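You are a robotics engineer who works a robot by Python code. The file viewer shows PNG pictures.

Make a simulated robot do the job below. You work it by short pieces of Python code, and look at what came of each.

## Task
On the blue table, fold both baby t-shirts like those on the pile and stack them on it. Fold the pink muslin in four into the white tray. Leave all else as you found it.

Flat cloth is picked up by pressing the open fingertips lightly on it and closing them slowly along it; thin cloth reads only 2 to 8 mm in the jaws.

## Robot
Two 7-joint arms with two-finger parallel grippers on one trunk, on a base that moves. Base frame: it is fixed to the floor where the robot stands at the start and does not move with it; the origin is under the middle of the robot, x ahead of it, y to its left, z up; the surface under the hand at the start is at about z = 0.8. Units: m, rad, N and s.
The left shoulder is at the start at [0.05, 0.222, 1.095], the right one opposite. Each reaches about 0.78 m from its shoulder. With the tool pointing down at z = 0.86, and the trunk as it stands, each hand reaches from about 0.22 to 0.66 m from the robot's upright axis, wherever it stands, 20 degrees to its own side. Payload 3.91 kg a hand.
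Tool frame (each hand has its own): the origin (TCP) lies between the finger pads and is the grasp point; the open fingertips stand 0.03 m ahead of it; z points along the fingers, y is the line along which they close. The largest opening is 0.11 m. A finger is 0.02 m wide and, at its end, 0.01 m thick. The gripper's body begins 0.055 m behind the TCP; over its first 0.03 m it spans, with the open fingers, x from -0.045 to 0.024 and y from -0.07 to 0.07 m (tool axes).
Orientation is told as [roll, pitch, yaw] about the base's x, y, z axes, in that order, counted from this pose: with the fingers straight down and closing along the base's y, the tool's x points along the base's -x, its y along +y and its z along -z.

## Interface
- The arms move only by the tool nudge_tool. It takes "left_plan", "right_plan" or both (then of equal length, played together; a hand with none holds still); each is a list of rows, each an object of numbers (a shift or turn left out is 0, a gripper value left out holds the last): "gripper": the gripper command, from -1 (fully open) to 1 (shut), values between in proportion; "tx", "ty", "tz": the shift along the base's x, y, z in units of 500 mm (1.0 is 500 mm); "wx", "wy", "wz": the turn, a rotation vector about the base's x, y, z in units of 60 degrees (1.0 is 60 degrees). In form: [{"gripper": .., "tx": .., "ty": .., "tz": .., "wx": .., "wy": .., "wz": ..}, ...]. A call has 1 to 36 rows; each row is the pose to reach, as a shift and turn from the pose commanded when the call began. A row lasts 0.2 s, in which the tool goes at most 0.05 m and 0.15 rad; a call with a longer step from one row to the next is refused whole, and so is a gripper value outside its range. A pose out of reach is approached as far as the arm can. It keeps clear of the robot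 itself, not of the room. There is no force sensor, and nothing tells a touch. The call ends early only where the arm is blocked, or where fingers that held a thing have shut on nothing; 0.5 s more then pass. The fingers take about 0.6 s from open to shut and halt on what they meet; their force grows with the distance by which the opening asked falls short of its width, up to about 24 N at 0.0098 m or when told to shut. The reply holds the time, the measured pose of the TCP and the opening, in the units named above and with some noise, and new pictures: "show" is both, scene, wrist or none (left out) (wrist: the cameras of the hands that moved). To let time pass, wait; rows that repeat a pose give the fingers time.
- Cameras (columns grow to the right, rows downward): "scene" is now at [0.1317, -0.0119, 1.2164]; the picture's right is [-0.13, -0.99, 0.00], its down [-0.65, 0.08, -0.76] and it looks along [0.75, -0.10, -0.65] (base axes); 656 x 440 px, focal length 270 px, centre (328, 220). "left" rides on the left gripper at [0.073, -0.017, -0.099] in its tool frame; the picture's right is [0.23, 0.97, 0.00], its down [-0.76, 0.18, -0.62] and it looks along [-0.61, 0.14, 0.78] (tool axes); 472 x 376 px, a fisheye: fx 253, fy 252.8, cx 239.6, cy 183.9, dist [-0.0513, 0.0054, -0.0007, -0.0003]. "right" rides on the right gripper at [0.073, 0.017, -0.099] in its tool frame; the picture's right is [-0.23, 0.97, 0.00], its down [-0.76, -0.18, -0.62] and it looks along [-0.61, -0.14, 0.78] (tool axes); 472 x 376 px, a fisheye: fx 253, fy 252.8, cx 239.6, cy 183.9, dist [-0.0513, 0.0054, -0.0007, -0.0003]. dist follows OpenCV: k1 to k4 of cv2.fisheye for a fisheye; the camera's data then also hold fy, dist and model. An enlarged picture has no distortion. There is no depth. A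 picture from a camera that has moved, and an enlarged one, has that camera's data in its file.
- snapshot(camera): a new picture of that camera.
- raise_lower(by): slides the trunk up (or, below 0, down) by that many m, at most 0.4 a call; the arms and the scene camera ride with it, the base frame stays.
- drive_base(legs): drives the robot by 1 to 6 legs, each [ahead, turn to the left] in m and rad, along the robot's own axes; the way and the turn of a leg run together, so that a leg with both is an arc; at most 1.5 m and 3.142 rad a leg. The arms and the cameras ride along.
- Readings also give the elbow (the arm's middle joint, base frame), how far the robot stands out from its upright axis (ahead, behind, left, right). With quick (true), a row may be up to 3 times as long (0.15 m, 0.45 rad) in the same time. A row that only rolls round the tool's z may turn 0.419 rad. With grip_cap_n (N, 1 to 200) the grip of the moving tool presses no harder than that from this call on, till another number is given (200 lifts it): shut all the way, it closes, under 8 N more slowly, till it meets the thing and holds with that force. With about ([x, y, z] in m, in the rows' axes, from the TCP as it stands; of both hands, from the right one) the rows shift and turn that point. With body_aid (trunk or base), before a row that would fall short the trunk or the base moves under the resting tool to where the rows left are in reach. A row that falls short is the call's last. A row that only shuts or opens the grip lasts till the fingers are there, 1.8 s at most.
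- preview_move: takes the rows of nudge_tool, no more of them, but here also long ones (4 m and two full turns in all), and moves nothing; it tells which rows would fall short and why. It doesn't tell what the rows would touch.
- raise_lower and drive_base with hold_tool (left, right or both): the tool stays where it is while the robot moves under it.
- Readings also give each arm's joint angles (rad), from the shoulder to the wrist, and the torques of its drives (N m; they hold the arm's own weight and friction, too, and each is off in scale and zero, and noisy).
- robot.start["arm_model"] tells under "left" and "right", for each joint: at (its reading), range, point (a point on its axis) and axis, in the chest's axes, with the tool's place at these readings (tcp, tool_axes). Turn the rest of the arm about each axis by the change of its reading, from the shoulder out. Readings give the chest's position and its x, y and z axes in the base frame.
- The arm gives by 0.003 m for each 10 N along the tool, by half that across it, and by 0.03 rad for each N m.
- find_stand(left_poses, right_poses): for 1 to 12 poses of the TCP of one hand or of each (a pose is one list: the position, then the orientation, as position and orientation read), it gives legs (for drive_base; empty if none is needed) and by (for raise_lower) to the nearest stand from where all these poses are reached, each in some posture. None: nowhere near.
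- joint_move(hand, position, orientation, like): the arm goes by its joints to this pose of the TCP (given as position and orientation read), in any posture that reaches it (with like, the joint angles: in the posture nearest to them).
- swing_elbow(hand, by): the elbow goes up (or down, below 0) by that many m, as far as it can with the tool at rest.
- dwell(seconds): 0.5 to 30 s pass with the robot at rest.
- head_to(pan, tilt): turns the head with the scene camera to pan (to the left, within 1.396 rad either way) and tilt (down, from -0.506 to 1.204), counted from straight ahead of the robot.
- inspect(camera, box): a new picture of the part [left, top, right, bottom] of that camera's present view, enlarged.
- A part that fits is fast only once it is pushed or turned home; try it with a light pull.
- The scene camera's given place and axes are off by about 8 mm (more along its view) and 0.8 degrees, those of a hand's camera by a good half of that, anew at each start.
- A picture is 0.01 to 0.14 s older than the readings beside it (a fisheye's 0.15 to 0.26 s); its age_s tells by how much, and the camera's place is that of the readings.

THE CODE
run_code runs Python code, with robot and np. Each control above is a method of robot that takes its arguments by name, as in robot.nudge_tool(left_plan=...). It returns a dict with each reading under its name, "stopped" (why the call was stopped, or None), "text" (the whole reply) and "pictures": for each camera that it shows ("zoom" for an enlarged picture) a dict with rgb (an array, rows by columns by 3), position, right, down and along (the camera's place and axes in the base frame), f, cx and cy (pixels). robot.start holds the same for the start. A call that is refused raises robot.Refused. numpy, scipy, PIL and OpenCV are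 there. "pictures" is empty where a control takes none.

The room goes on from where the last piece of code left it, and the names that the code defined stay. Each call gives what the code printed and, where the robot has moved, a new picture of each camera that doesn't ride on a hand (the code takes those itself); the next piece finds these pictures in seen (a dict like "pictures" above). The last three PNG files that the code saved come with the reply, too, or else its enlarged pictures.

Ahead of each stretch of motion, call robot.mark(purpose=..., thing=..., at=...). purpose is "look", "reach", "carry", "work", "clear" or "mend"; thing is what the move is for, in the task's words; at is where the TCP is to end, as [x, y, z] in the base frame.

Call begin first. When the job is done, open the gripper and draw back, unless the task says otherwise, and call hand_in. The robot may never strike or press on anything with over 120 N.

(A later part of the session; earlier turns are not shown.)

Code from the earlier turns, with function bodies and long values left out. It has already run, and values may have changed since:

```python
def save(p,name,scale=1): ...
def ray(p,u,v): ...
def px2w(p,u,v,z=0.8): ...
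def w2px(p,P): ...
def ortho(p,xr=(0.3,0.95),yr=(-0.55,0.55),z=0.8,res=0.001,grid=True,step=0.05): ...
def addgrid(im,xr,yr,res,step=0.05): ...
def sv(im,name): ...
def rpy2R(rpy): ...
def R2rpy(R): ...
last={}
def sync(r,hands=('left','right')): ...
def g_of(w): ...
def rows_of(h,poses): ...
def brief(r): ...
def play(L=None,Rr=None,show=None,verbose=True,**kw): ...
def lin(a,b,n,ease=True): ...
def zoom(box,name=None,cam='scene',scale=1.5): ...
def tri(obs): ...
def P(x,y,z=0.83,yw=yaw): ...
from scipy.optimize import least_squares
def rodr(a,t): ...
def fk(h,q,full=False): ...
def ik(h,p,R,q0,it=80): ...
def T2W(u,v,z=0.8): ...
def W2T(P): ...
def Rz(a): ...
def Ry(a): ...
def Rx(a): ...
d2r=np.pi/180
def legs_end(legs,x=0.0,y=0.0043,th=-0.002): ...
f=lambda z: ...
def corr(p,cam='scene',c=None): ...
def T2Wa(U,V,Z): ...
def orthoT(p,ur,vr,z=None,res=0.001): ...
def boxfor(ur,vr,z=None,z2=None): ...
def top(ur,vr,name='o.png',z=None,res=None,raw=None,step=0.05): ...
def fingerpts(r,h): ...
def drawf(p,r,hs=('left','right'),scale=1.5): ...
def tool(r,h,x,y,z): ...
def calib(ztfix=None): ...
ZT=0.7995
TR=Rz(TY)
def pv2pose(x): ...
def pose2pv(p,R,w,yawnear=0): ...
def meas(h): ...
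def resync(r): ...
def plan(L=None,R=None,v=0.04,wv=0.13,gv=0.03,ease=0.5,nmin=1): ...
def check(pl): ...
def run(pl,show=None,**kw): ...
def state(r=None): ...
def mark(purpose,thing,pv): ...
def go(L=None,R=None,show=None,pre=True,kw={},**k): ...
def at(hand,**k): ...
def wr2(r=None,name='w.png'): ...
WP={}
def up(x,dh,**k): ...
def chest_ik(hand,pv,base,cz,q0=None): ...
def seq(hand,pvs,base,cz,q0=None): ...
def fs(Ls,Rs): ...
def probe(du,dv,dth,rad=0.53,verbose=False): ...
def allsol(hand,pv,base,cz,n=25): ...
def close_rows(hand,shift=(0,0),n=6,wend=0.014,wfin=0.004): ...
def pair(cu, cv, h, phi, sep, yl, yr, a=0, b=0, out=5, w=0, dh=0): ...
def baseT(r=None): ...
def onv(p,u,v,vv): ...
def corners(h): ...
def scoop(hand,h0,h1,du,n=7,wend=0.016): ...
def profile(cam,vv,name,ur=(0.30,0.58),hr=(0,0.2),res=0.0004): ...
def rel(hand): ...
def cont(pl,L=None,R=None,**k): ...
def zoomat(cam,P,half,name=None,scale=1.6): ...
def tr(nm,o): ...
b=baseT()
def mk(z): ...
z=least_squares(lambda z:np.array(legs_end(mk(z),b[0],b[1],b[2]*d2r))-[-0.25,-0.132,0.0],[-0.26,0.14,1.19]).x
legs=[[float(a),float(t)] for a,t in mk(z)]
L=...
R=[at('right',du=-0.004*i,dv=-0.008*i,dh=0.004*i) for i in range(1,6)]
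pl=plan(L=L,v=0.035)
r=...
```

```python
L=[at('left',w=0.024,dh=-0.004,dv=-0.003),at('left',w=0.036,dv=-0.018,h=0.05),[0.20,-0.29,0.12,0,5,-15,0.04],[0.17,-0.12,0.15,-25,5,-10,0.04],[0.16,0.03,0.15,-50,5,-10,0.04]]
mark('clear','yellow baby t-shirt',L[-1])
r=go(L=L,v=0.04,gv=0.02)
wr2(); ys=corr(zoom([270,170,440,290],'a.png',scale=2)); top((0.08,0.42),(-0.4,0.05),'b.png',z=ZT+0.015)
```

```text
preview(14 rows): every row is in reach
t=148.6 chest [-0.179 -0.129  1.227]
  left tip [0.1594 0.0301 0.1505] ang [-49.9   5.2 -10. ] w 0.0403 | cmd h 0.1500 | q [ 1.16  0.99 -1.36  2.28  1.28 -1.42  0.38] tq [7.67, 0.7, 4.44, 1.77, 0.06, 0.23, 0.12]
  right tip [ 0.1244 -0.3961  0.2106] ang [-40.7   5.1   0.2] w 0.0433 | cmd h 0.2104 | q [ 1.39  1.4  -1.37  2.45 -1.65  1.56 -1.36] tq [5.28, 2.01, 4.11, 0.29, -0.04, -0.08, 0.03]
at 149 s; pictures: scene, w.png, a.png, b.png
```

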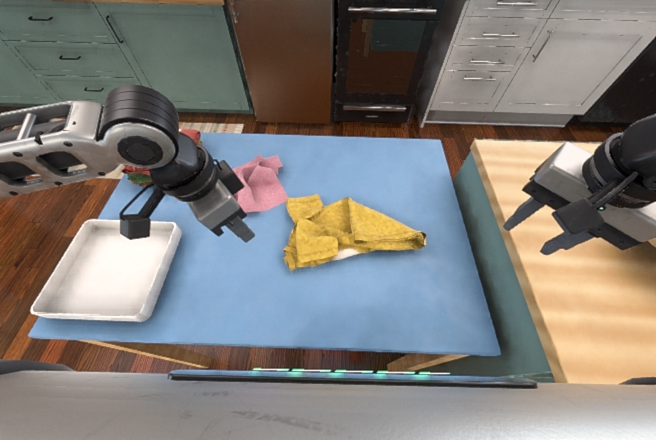

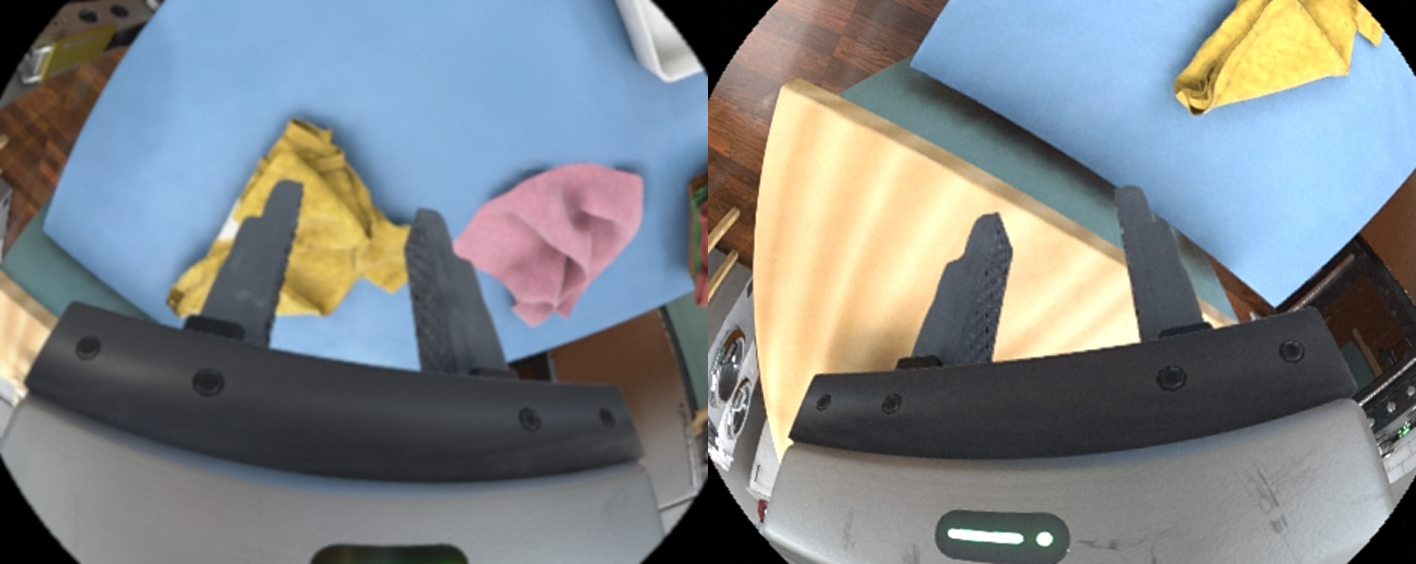

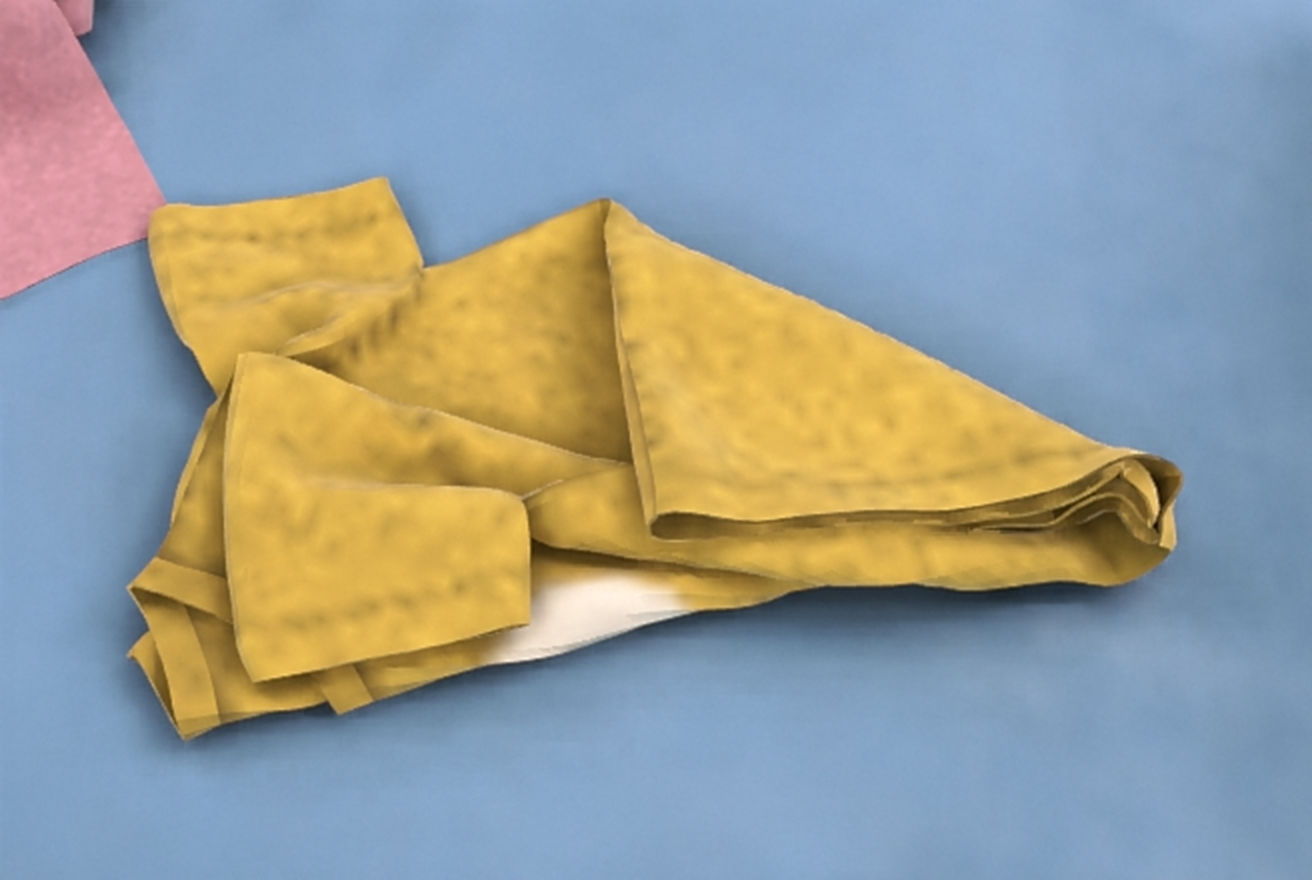

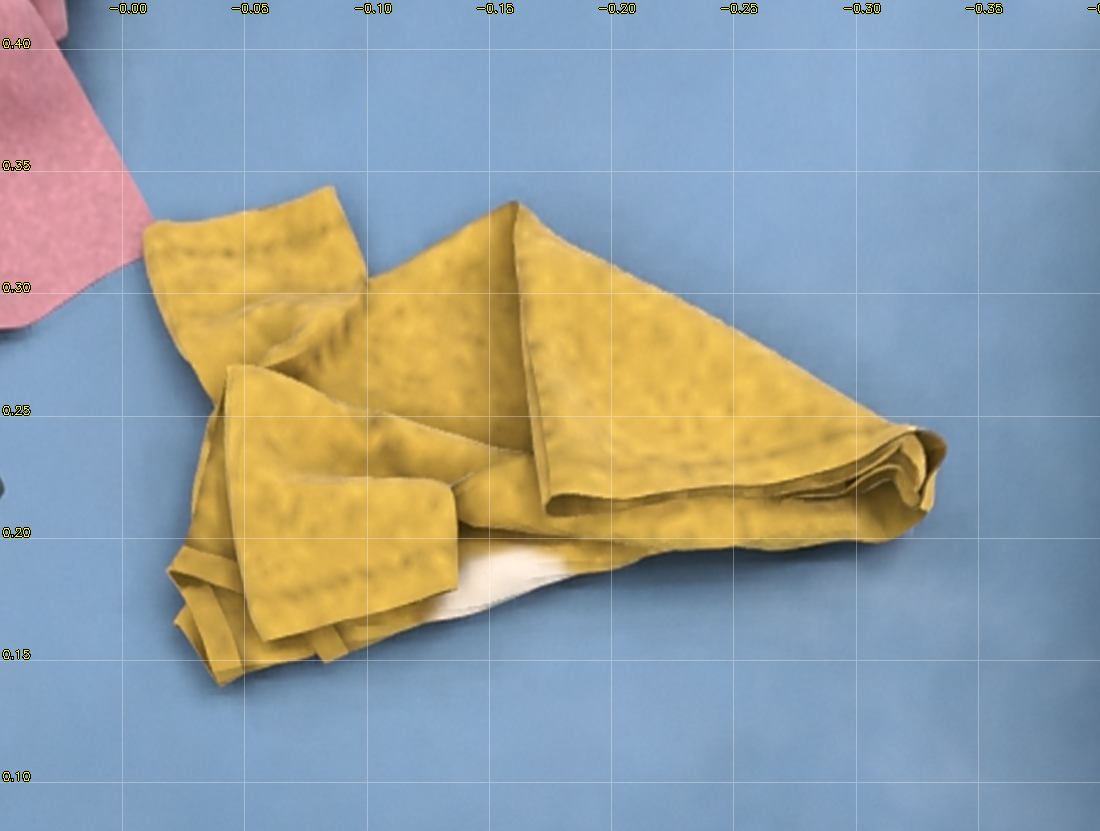

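```python
ys=zoomat('scene',T2W(0.24,-0.255,0.82),36,'a.png',2)
yr=zoomat('right',T2W(0.23,-0.27,0.82),42,'b.png',2)
yl=zoomat('left',T2W(0.24,-0.2,0.82),55,'c.png',2)
```

```text
at 149 s; pictures: a.png, b.png, c.png
```

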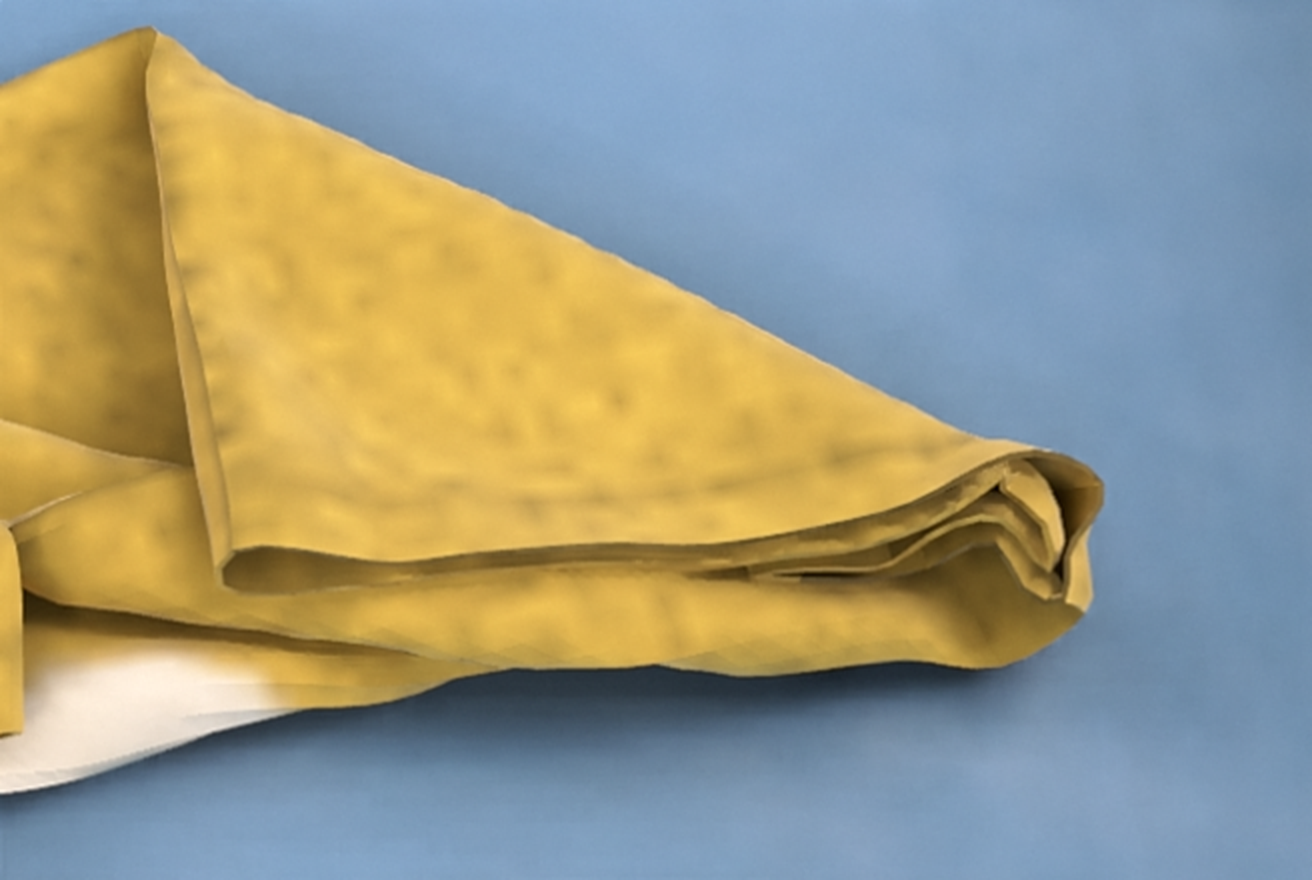

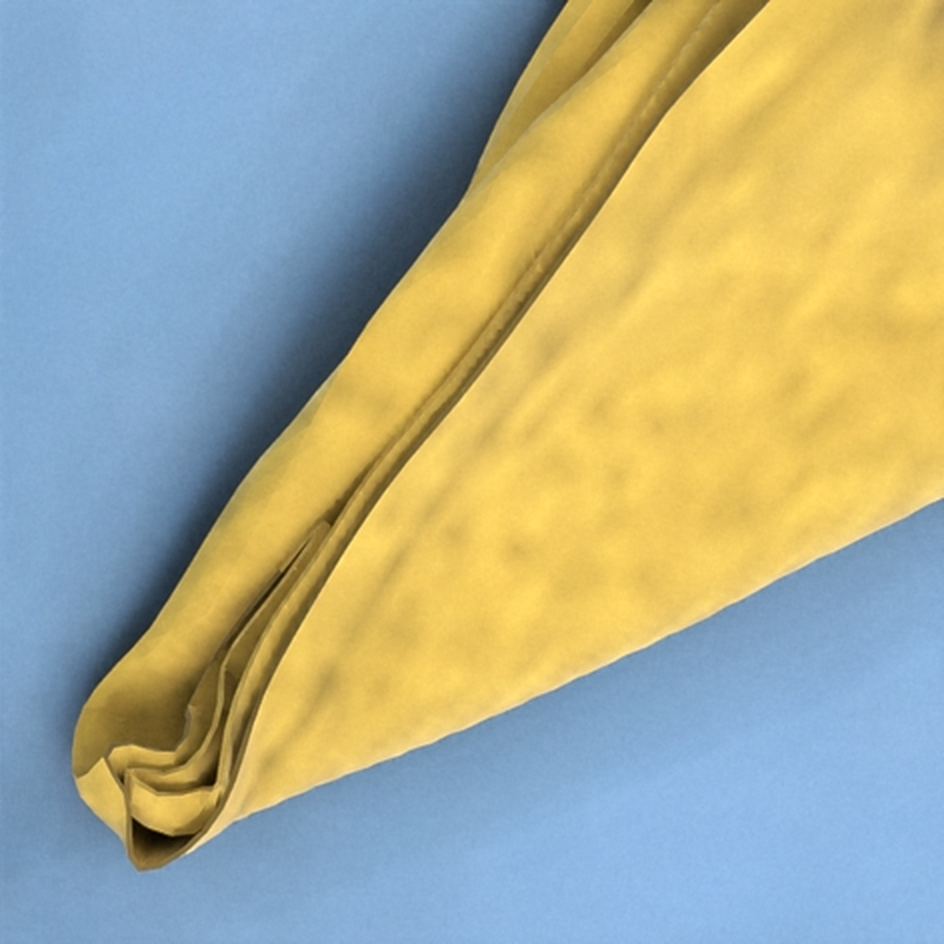

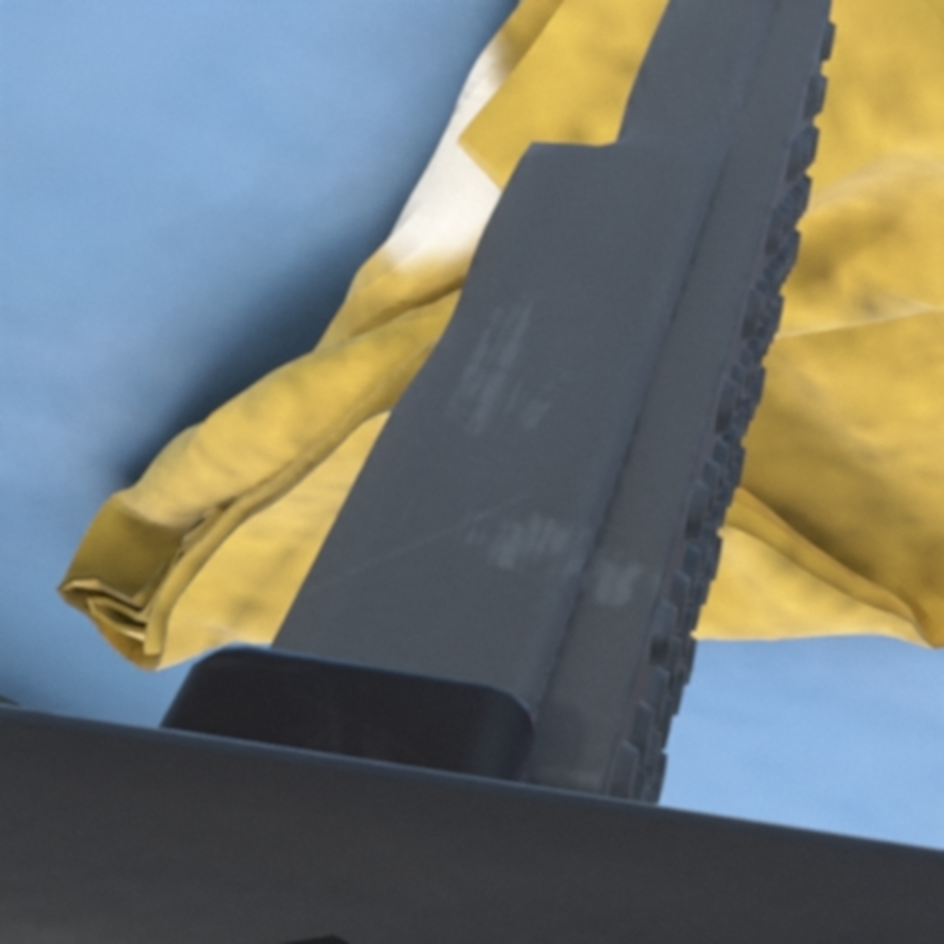

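```python
ys=zoomat('scene',T2W(0.235,-0.07,0.815),44,'a.png',2)
yl=zoomat('left',T2W(0.235,-0.05,0.815),70,'c.png',2.2)
```

```text
at 149 s; pictures: a.png, c.png
```

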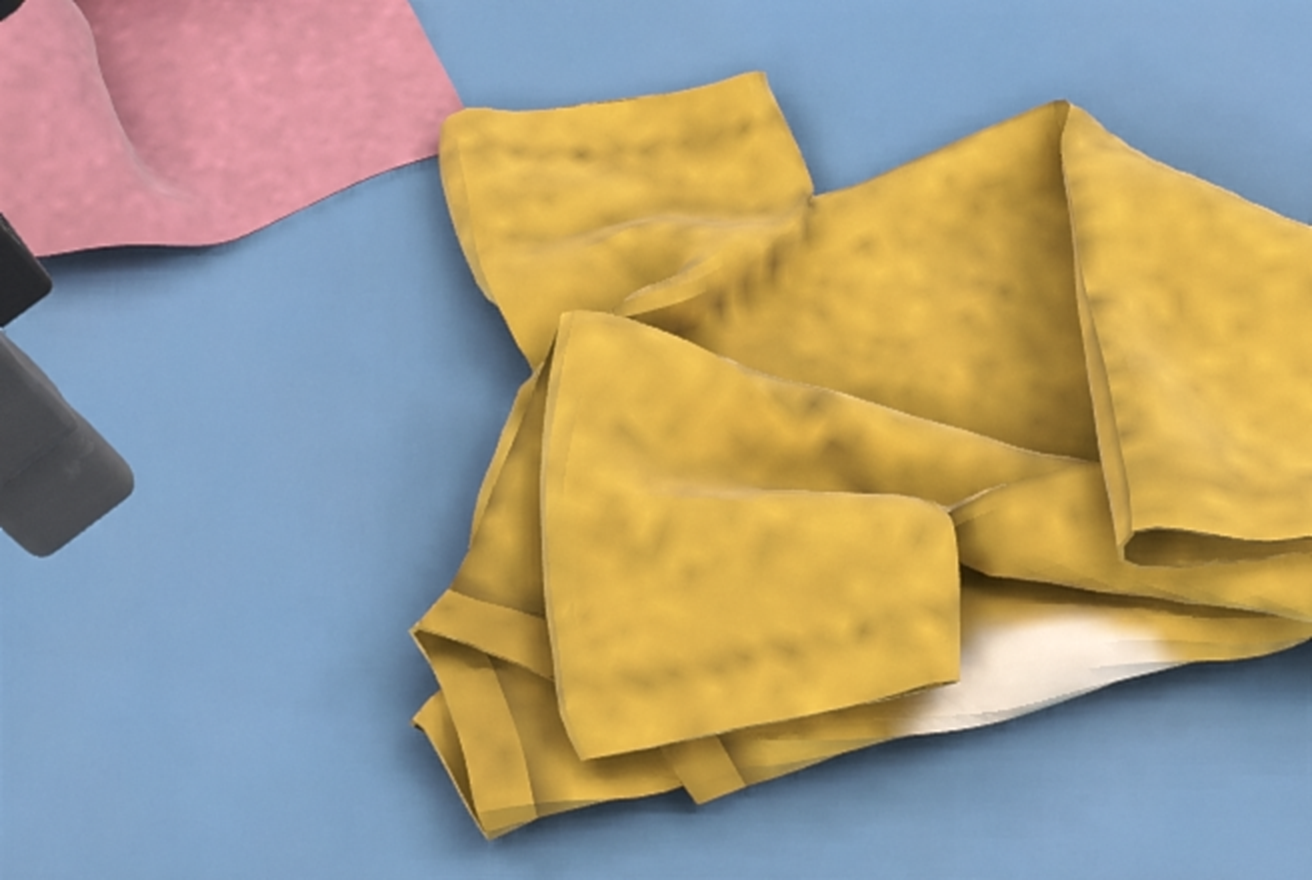

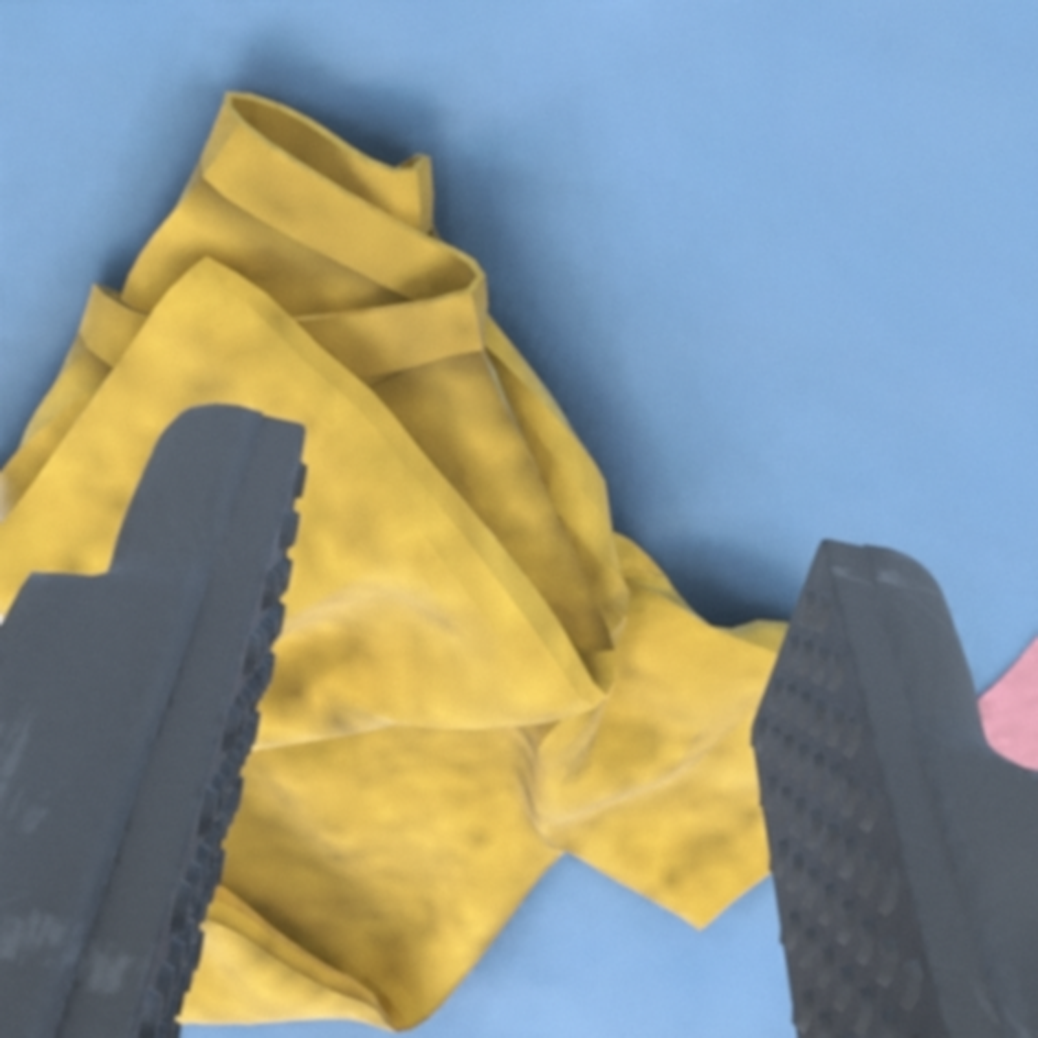

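```python
tr('A cuff top',[(ys,582,757,2),(yl,207,259,2.2)])
tr('A shoulder',[(ys,565,314,2),(yl,603,700,2.2)])
tr('collar tip A',[(ys,412,630,2),(yl,483,272,2.2)])
tr('rib A',[(ys,450,591,2),(yl,482,350,2.2)])
tr('collar tip B',[(ys,413,722,2),(yl,427,155,2.2)])
tr('collar fold',[(ys,490,838,2),(yl,230,94,2.2)])
tr('front neck',[(ys,699,803,2),(yl,96,286,2.2)])
tr('B low',[(ys,764,72,2),(yl,703,928,2.2)])
tr('B pit',[(ys,812,196,2),(yl,567,852,2.2)])
tr('B kink',[(ys,533,368,2),(yl,615,535,2.2)])
def onplane(p,u,v,P0,n):
    d=TR.T@ray(p,u,v); o=W2T(p['position'])-[0,0,ZT]; return o+d*((np.array(P0)-o)@n)/(d@n)
def curvetri(p1,pts1,s1_,p2,pts2,s2_):
    pts2=np.array(pts2,float); tt=np.linspace(0,len(pts2)-1,120); d2=np.stack([np.interp(tt,np.arange(len(pts2)),pts2[:,i]) for i in (0,1)],1)
    for u,v in pts1:
        best=min((tri([(p1,u/s1_,v/s1_),(p2,a/s2_,b/s2_)]) for a,b in d2),key=lambda c:np.abs(c[1]).sum())
        print((u,v),np.round(W2T(best[0])-[0,0,ZT],4),best[1])
print('A top edge'); curvetri(ys,[(555,690),(546,600),(541,480),(548,380)],2,yl,[(207,259),(300,322),(372,385),(450,490),(540,600),(603,690)],2.2)
print('under edge'); curvetri(ys,[(470,545),(490,470),(520,400)],2,yl,[(482,350),(510,420),(560,520),(605,615)],2.2)
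```

```text
A cuff top [ 0.1589 -0.0576  0.0117] [array([-0.4,  1.6]), array([0.8, 1.9])]
A shoulder [ 0.2573 -0.0469  0.0344] [array([-0.1, -0.8]), array([-0.5, -0.7])]
collar tip A [ 0.1849 -0.0189  0.0166] [array([-0.4,  1.7]), array([0.8, 2.1])]
rib A [ 0.194  -0.0265  0.0192] [array([-0.1,  0.2]), array([0.1, 0.2])]
collar tip B [ 0.1689 -0.0194  0.004 ] [array([-0.6,  2. ]), array([0.9, 2.7])]
collar fold [ 0.1434 -0.0388  0.0034] [array([-0.6,  1.5]), array([0.7, 2. ])]
front neck [ 0.1532 -0.0826  0.0033] [array([-0.2,  0.9]), array([0.5, 1. ])]
B low [ 0.3486 -0.0862  0.0096] [array([-0.4, -1.8]), array([-1. , -1.4])]
B pit [ 0.3127 -0.0999  0.0064] [array([-0.1, -1.1]), array([-0.6, -0.8])]
B kink [ 0.2507 -0.0376  0.0089] [array([-0.9, 13.8]), array([ 6.7, 13.9])]
A top edge
(555, 690) [ 0.1738 -0.0509  0.0146] [array([ 0.1, -0.3]), array([-0.2, -0.4])]
(546, 600) [ 0.1933 -0.0474  0.0181] [array([-0. , -0.1]), array([-0., -0.])]
(541, 480) [ 0.2179 -0.0448  0.0277] [array([ 0. , -0.4]), array([-0.2, -0.4])]
(548, 380) [ 0.2409 -0.0445  0.0322] [array([-0. , -0.4]), array([-0.2, -0.3])]
under edge
(470, 545) [ 0.2049 -0.0298  0.0205] [array([-0. , -0.1]), array([-0. , -0.1])]
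(490, 470) [ 0.2217 -0.0328  0.0245] [array([-0. , -0.1]), array([-0. , -0.1])]
(520, 400) [ 0.2396 -0.0376  0.0248] [array([-0. ,  0.2]), array([0.1, 0.2])]
at 149 s; pictures: none, as the robot has not moved
```

```python
g=np.array([0.247,-0.060,0.022,-101,0,0,0.042])
L=[[0.225,-0.04,0.09,-85,2,-3,0.042],up(g,0.025),g]
R=[[0.19,-0.37,0.18,-60,4,0,0.043],[0.24,-0.33,0.15,-78,2,0,0.043],[0.26,-0.31,0.13,-85,0,0,0.043]]
mark('reach','yellow baby t-shirt',g)
r=go(L,R,v=0.03)
if r: wr2(); yl=zoomat('left',T2W(0.25,-0.06,0.825),75,'c.png',2)
```

```text
preview(10 rows): every row is in reach
t=151.1 chest [-0.179 -0.129  1.228]
  left tip [ 0.2464 -0.06    0.0223] ang [-101.1    0.1   -0.1] w 0.0403 | cmd h 0.0220 | q [ 1.14  0.39 -1.61  1.54  1.17 -1.36 -0.58] tq [11.13, -0.25, 4.89, 2.66, 0.06, 0.07, 0.09]
  right tip [ 0.2595 -0.3105  0.1301] ang [-85.   -0.1  -0.2] w 0.0433 | cmd h 0.1300 | q [ 1.27  0.79 -1.44  1.8  -1.8   1.54 -0.64] tq [8.86, 2.82, 5.28, 1.33, -0.05, -0.18, -0.03]
at 151 s; pictures: scene, w.png, c.png
```

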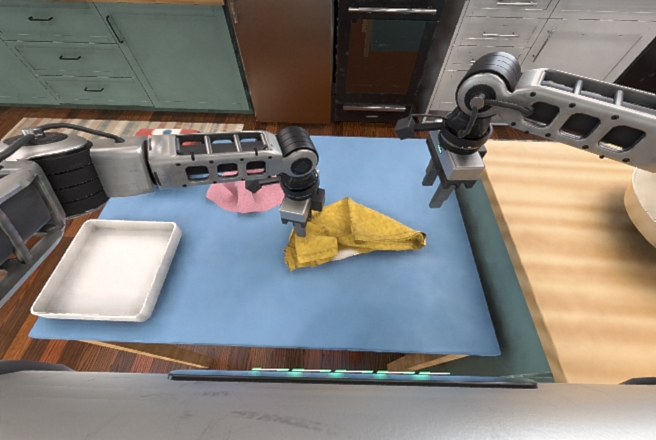

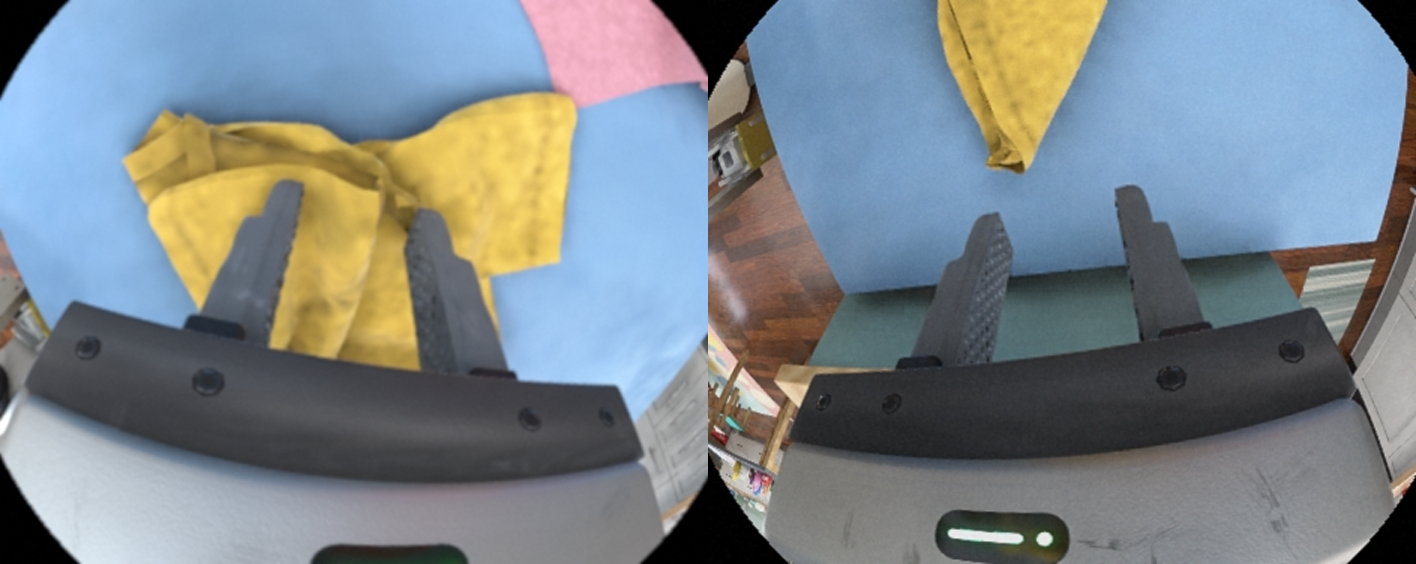

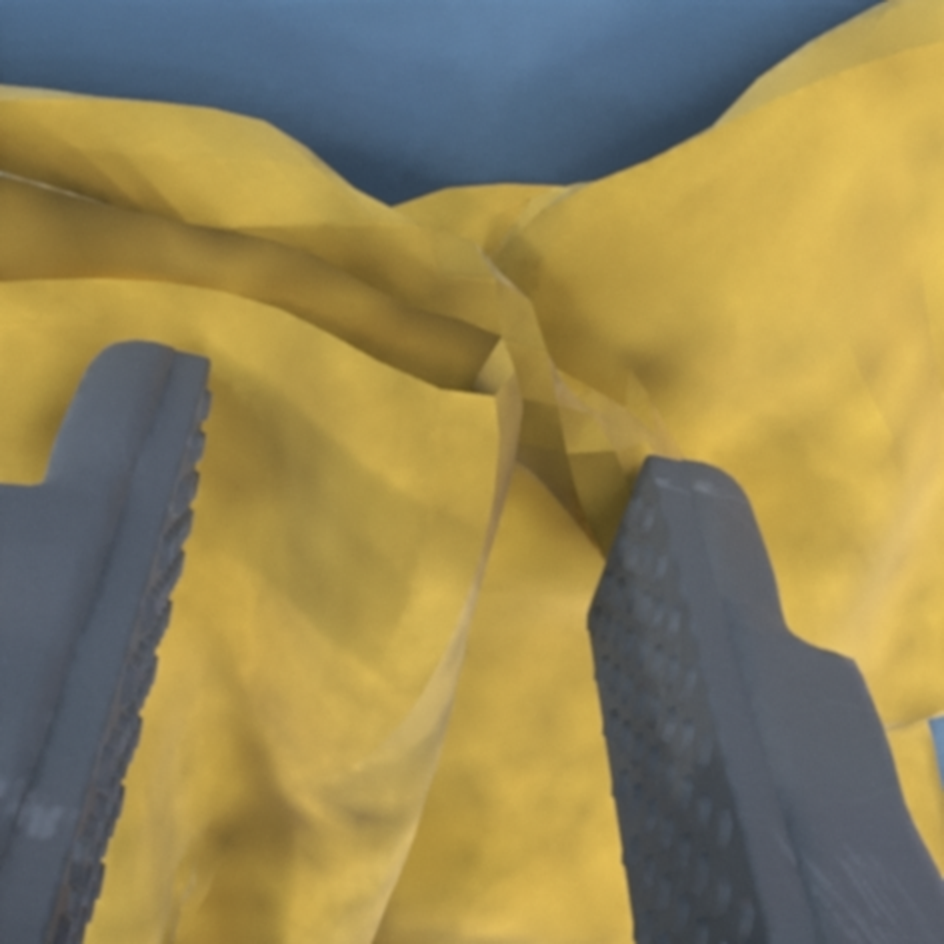

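```python
rows=close_rows('left',(-0.007,0.001),n=5); rows[:,2]+=np.linspace(0.001,0.002,len(rows))
mark('work','yellow baby t-shirt',[0.19,-0.06,0.075,-98,0,0,0])
r=run({'left':rows})
if last['left_width']>0.002:
    r=go(L=[at('left',h=0.055,du=-0.012),[0.19,-0.06,0.075,-98,0,0,0]],v=0.025); wr2(); ys=corr(zoom([250,170,440,300],'a.png',scale=2))
```

```text
t=152.6 chest [-0.179 -0.129  1.228]
  left tip [ 0.2399 -0.059   0.024 ] ang [-101.     0.3   -0.2] w 0.0033 | cmd h 0.0240 | q [ 1.14  0.4  -1.61  1.57  1.16 -1.36 -0.56] tq [10.68, -1.09, 4.6, 2.65, -0.02, 0.13, 0.09]
  right tip [ 0.2595 -0.3106  0.1303] ang [-84.9   0.   -0.1] w 0.0433 | cmd h 0.1300 | q [ 1.27  0.79 -1.44  1.8  -1.8   1.54 -0.65] tq [9.1, 2.25, 5.0, 1.12, 0.03, -0.1, 0.01]
preview(5 rows): every row is in reach
t=154.0 chest [-0.179 -0.129  1.227]
  left tip [ 0.1896 -0.0597  0.0754] ang [-98.3   0.    0.3] w 0.0033 | cmd h 0.0750 | q [ 1.21  0.48 -1.6   1.87  1.2  -1.48 -0.32] tq [9.99, -0.29, 4.87, 2.05, 0.18, 0.02, -0.01]
  right tip [ 0.2595 -0.3106  0.1303] ang [-84.8   0.   -0.1] w 0.0433 | cmd h 0.1300 | q [ 1.27  0.79 -1.44  1.8  -1.8   1.54 -0.65] tq [8.97, 2.35, 5.09, 1.17, 0.03, -0.09, 0.02]
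at 154 s; pictures: scene, w.png, a.png
```

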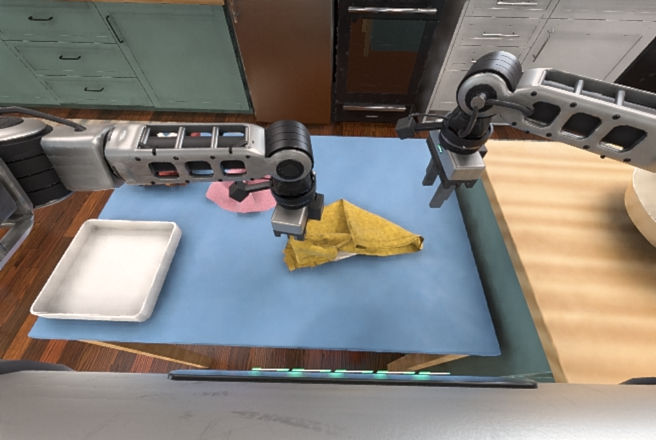

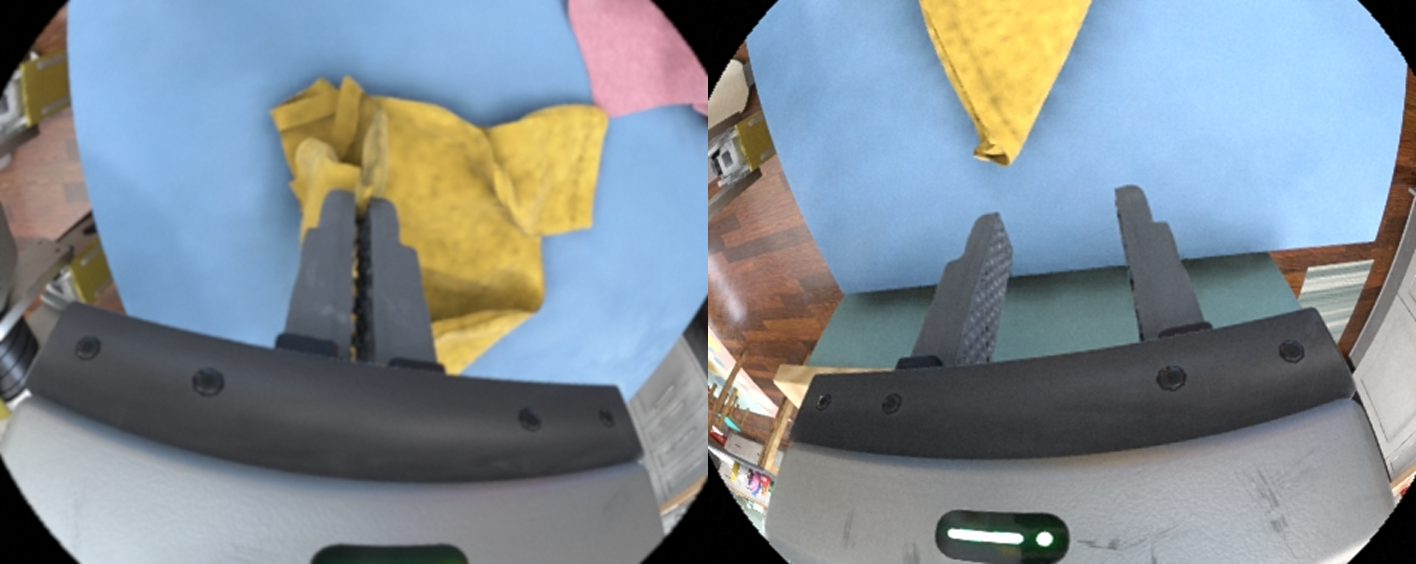

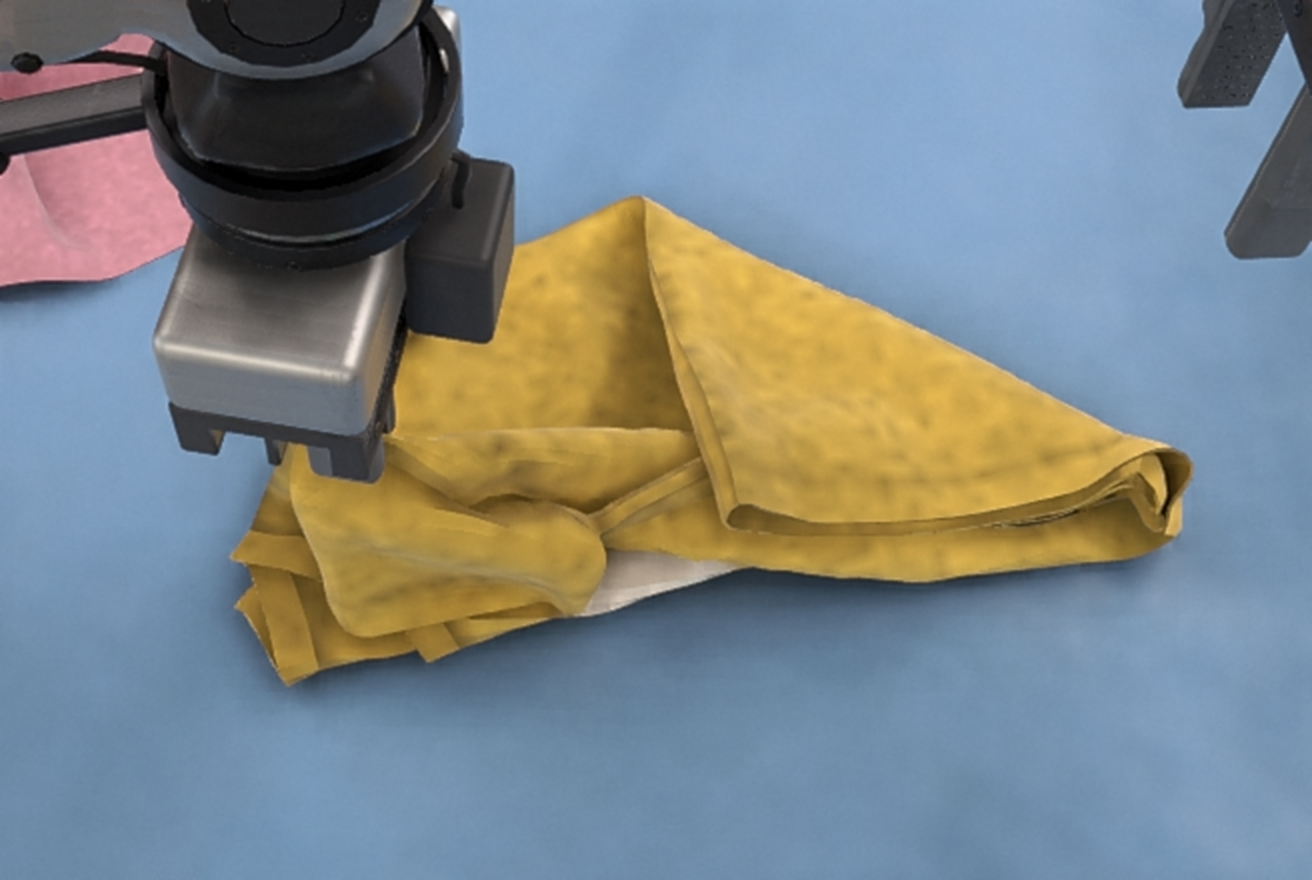

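```python
L=[[0.12,-0.06,0.085,-95,5,0,0],[0.075,-0.06,0.08,-92,8,0,0]]
R=[[0.27,-0.24,0.11,-87,0,0,0.043],[0.27,-0.17,0.085,-90,0,0,0.043]]
mark('reach','yellow baby t-shirt',[0.25,-0.05,0.0,-90,0,0,0.043])
r=go(L,R,v=0.03)
if r:
    wr2(); a=orthoT(WP['right'],(0.12,0.38),(-0.2,0.04),ZT+0.008,0.0004); b=orthoT(WP['left'],(0.12,0.38),(-0.2,0.04),ZT+0.008,0.0004)
    sv(np.hstack([addgrid(x_,(0.12,0.38),(-0.2,0.04),0.0004,0.02) for x_ in (a,b)]),'b.png'); ys=corr(zoom([250,170,440,300],'a.png',scale=2))
```

```text
preview(7 rows): every row is in reach
t=156.0 chest [-0.179 -0.129  1.228]
  left tip [ 0.0745 -0.0601  0.0807] ang [-92.2   7.9   0.2] w 0.0033 | cmd h 0.0800 | q [ 1.09  0.49 -1.72  2.33  0.88 -1.64  0.23] tq [8.17, -0.93, 3.91, 3.58, 0.06, -0.11, 0.13]
  right tip [ 0.2694 -0.17    0.0852] ang [-89.8   0.    0. ] w 0.0433 | cmd h 0.0850 | q [ 1.22  0.35 -1.51  1.52 -1.89  1.5  -0.38] tq [10.45, 0.93, 4.99, 1.85, 0.0, -0.16, 0.0]
at 157 s; pictures: scene, w.png, b.png, a.png
```

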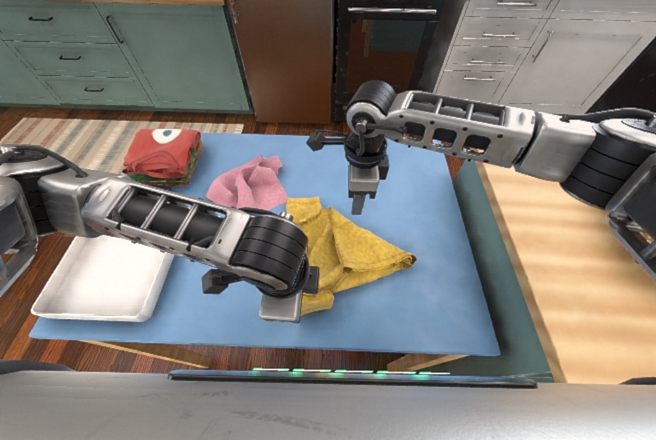

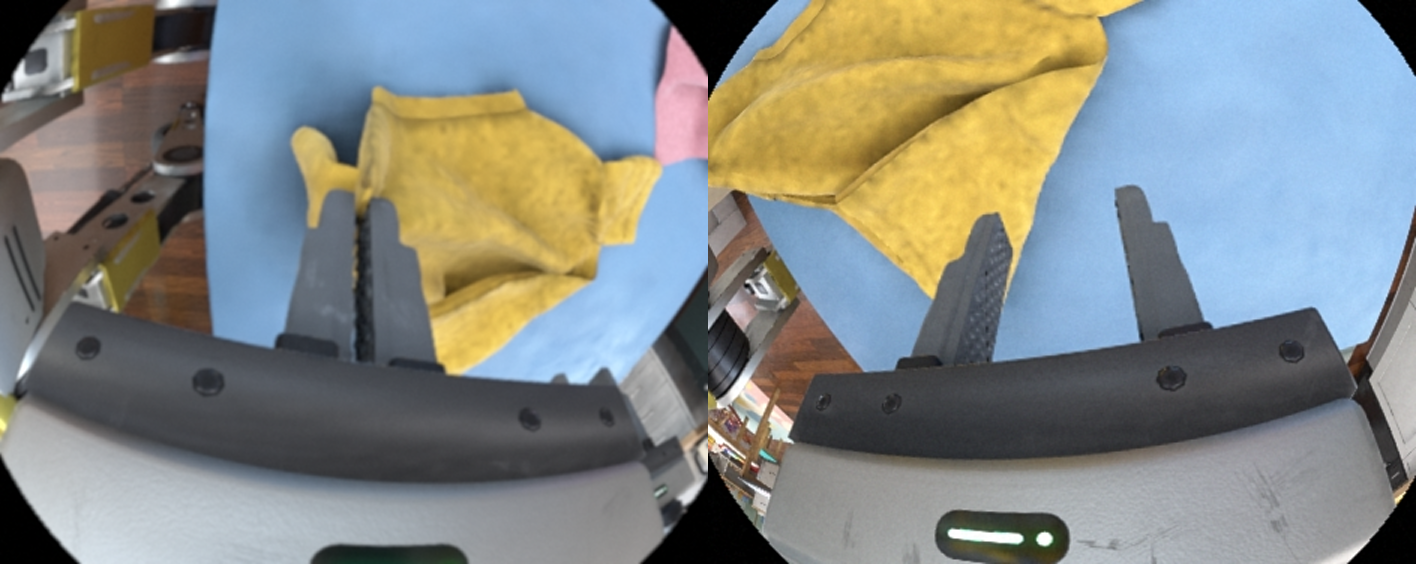

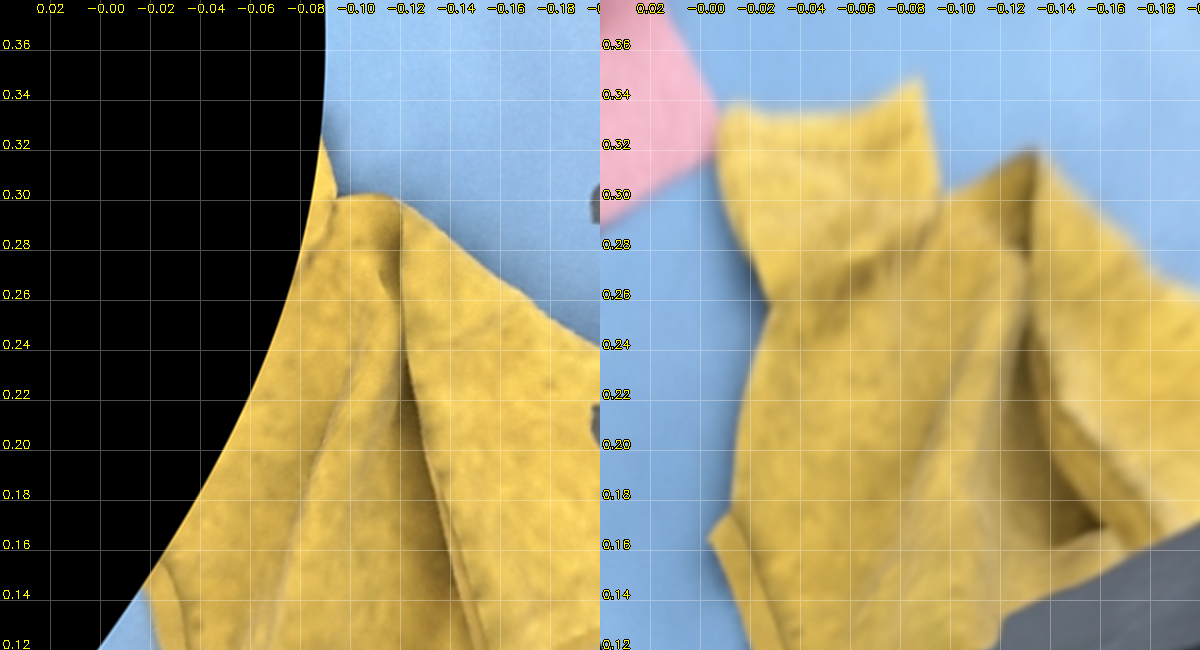

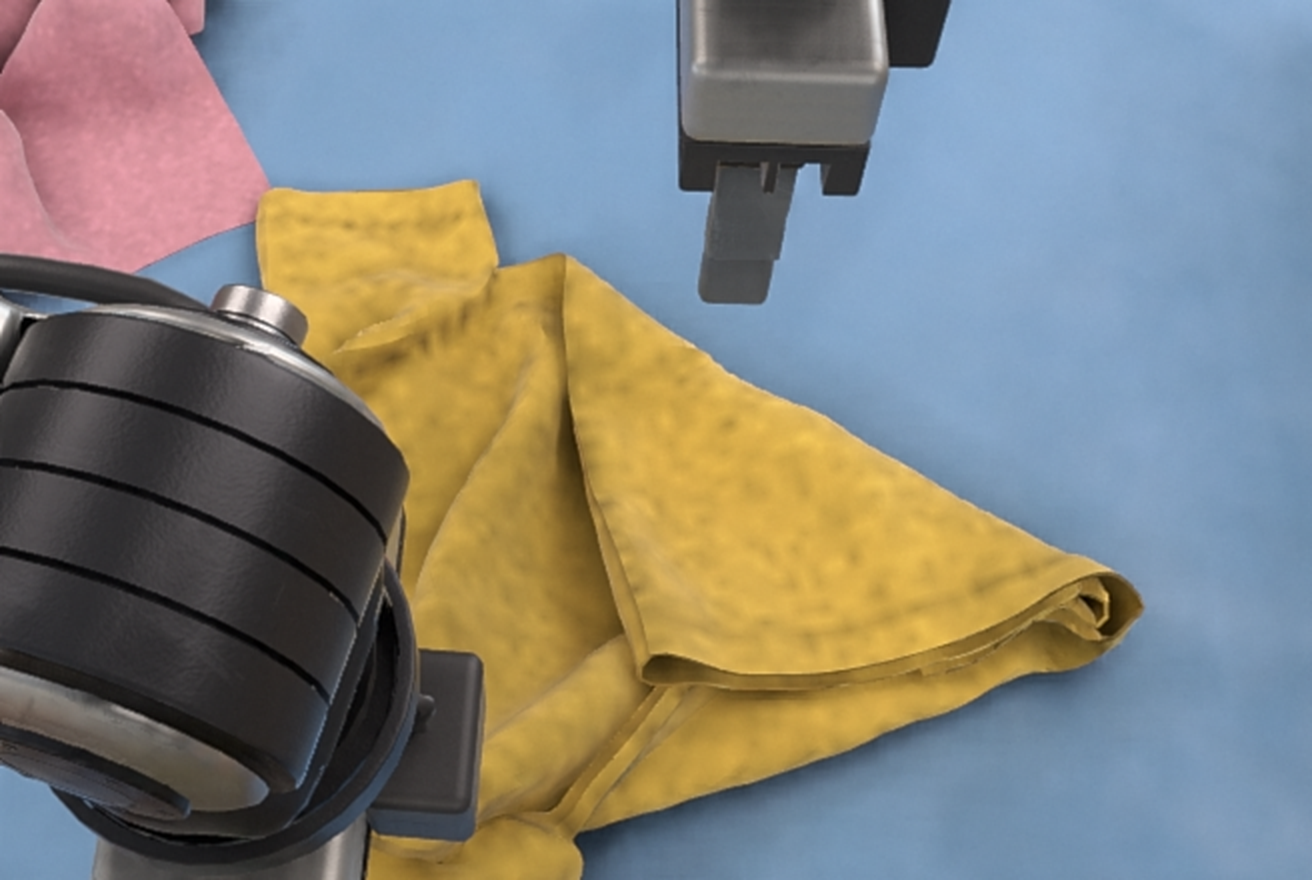

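```python
g=np.array([0.246,-0.039,0.0,-97,0,0,0.038])
pl=plan(R=[[0.255,-0.08,0.06,-94,0,0,0.04],up(g,0.03),up(g,0.014)],v=0.03,ease=0.4); pl['right']=np.vstack([pl['right'],up(g,0.006),g])
if check(pl):
    r=run(pl); wr2()
    r=run({'right':close_rows('right',n=5)}); wr2(name='w2.png')
```

```text
preview(9 rows): every row is in reach
t=159.5 chest [-0.18  -0.129  1.229]
  left tip [ 0.0743 -0.0602  0.0808] ang [-92.2   8.    0.2] w 0.0033 | cmd h 0.0800 | q [ 1.09  0.49 -1.72  2.33  0.88 -1.64  0.23] tq [6.97, -0.27, 3.37, 3.24, -0.16, 0.07, 0.07]
  right tip [ 0.246  -0.0387  0.0033] ang [-96.7   0.1  -0.2] w 0.0374 | cmd h -0.0000 | q [ 1.09 -0.11 -1.6   1.04 -2.    1.36 -0.23] tq [7.77, -2.9, 2.53, 1.23, -0.03, -0.42, 0.02]
t=166.4 chest [-0.18  -0.129  1.228]
  left tip [ 0.0745 -0.0599  0.0806] ang [-92.2   8.    0.2] w 0.0033 | cmd h 0.0800 | q [ 1.09  0.49 -1.72  2.33  0.88 -1.64  0.23] tq [7.28, -0.83, 3.47, 3.43, -0.02, 0.04, 0.07]
  right tip [ 0.2464 -0.0386  0.0035] ang [-96.9   0.4   0.1] w 0.0063 | cmd h -0.0000 | q [ 1.09 -0.1  -1.6   1.05 -2.01  1.35 -0.22] tq [7.57, -1.98, 2.45, 1.41, 0.18, 0.01, 0.02]
at 166 s; pictures: scene, w.png, w2.png
```

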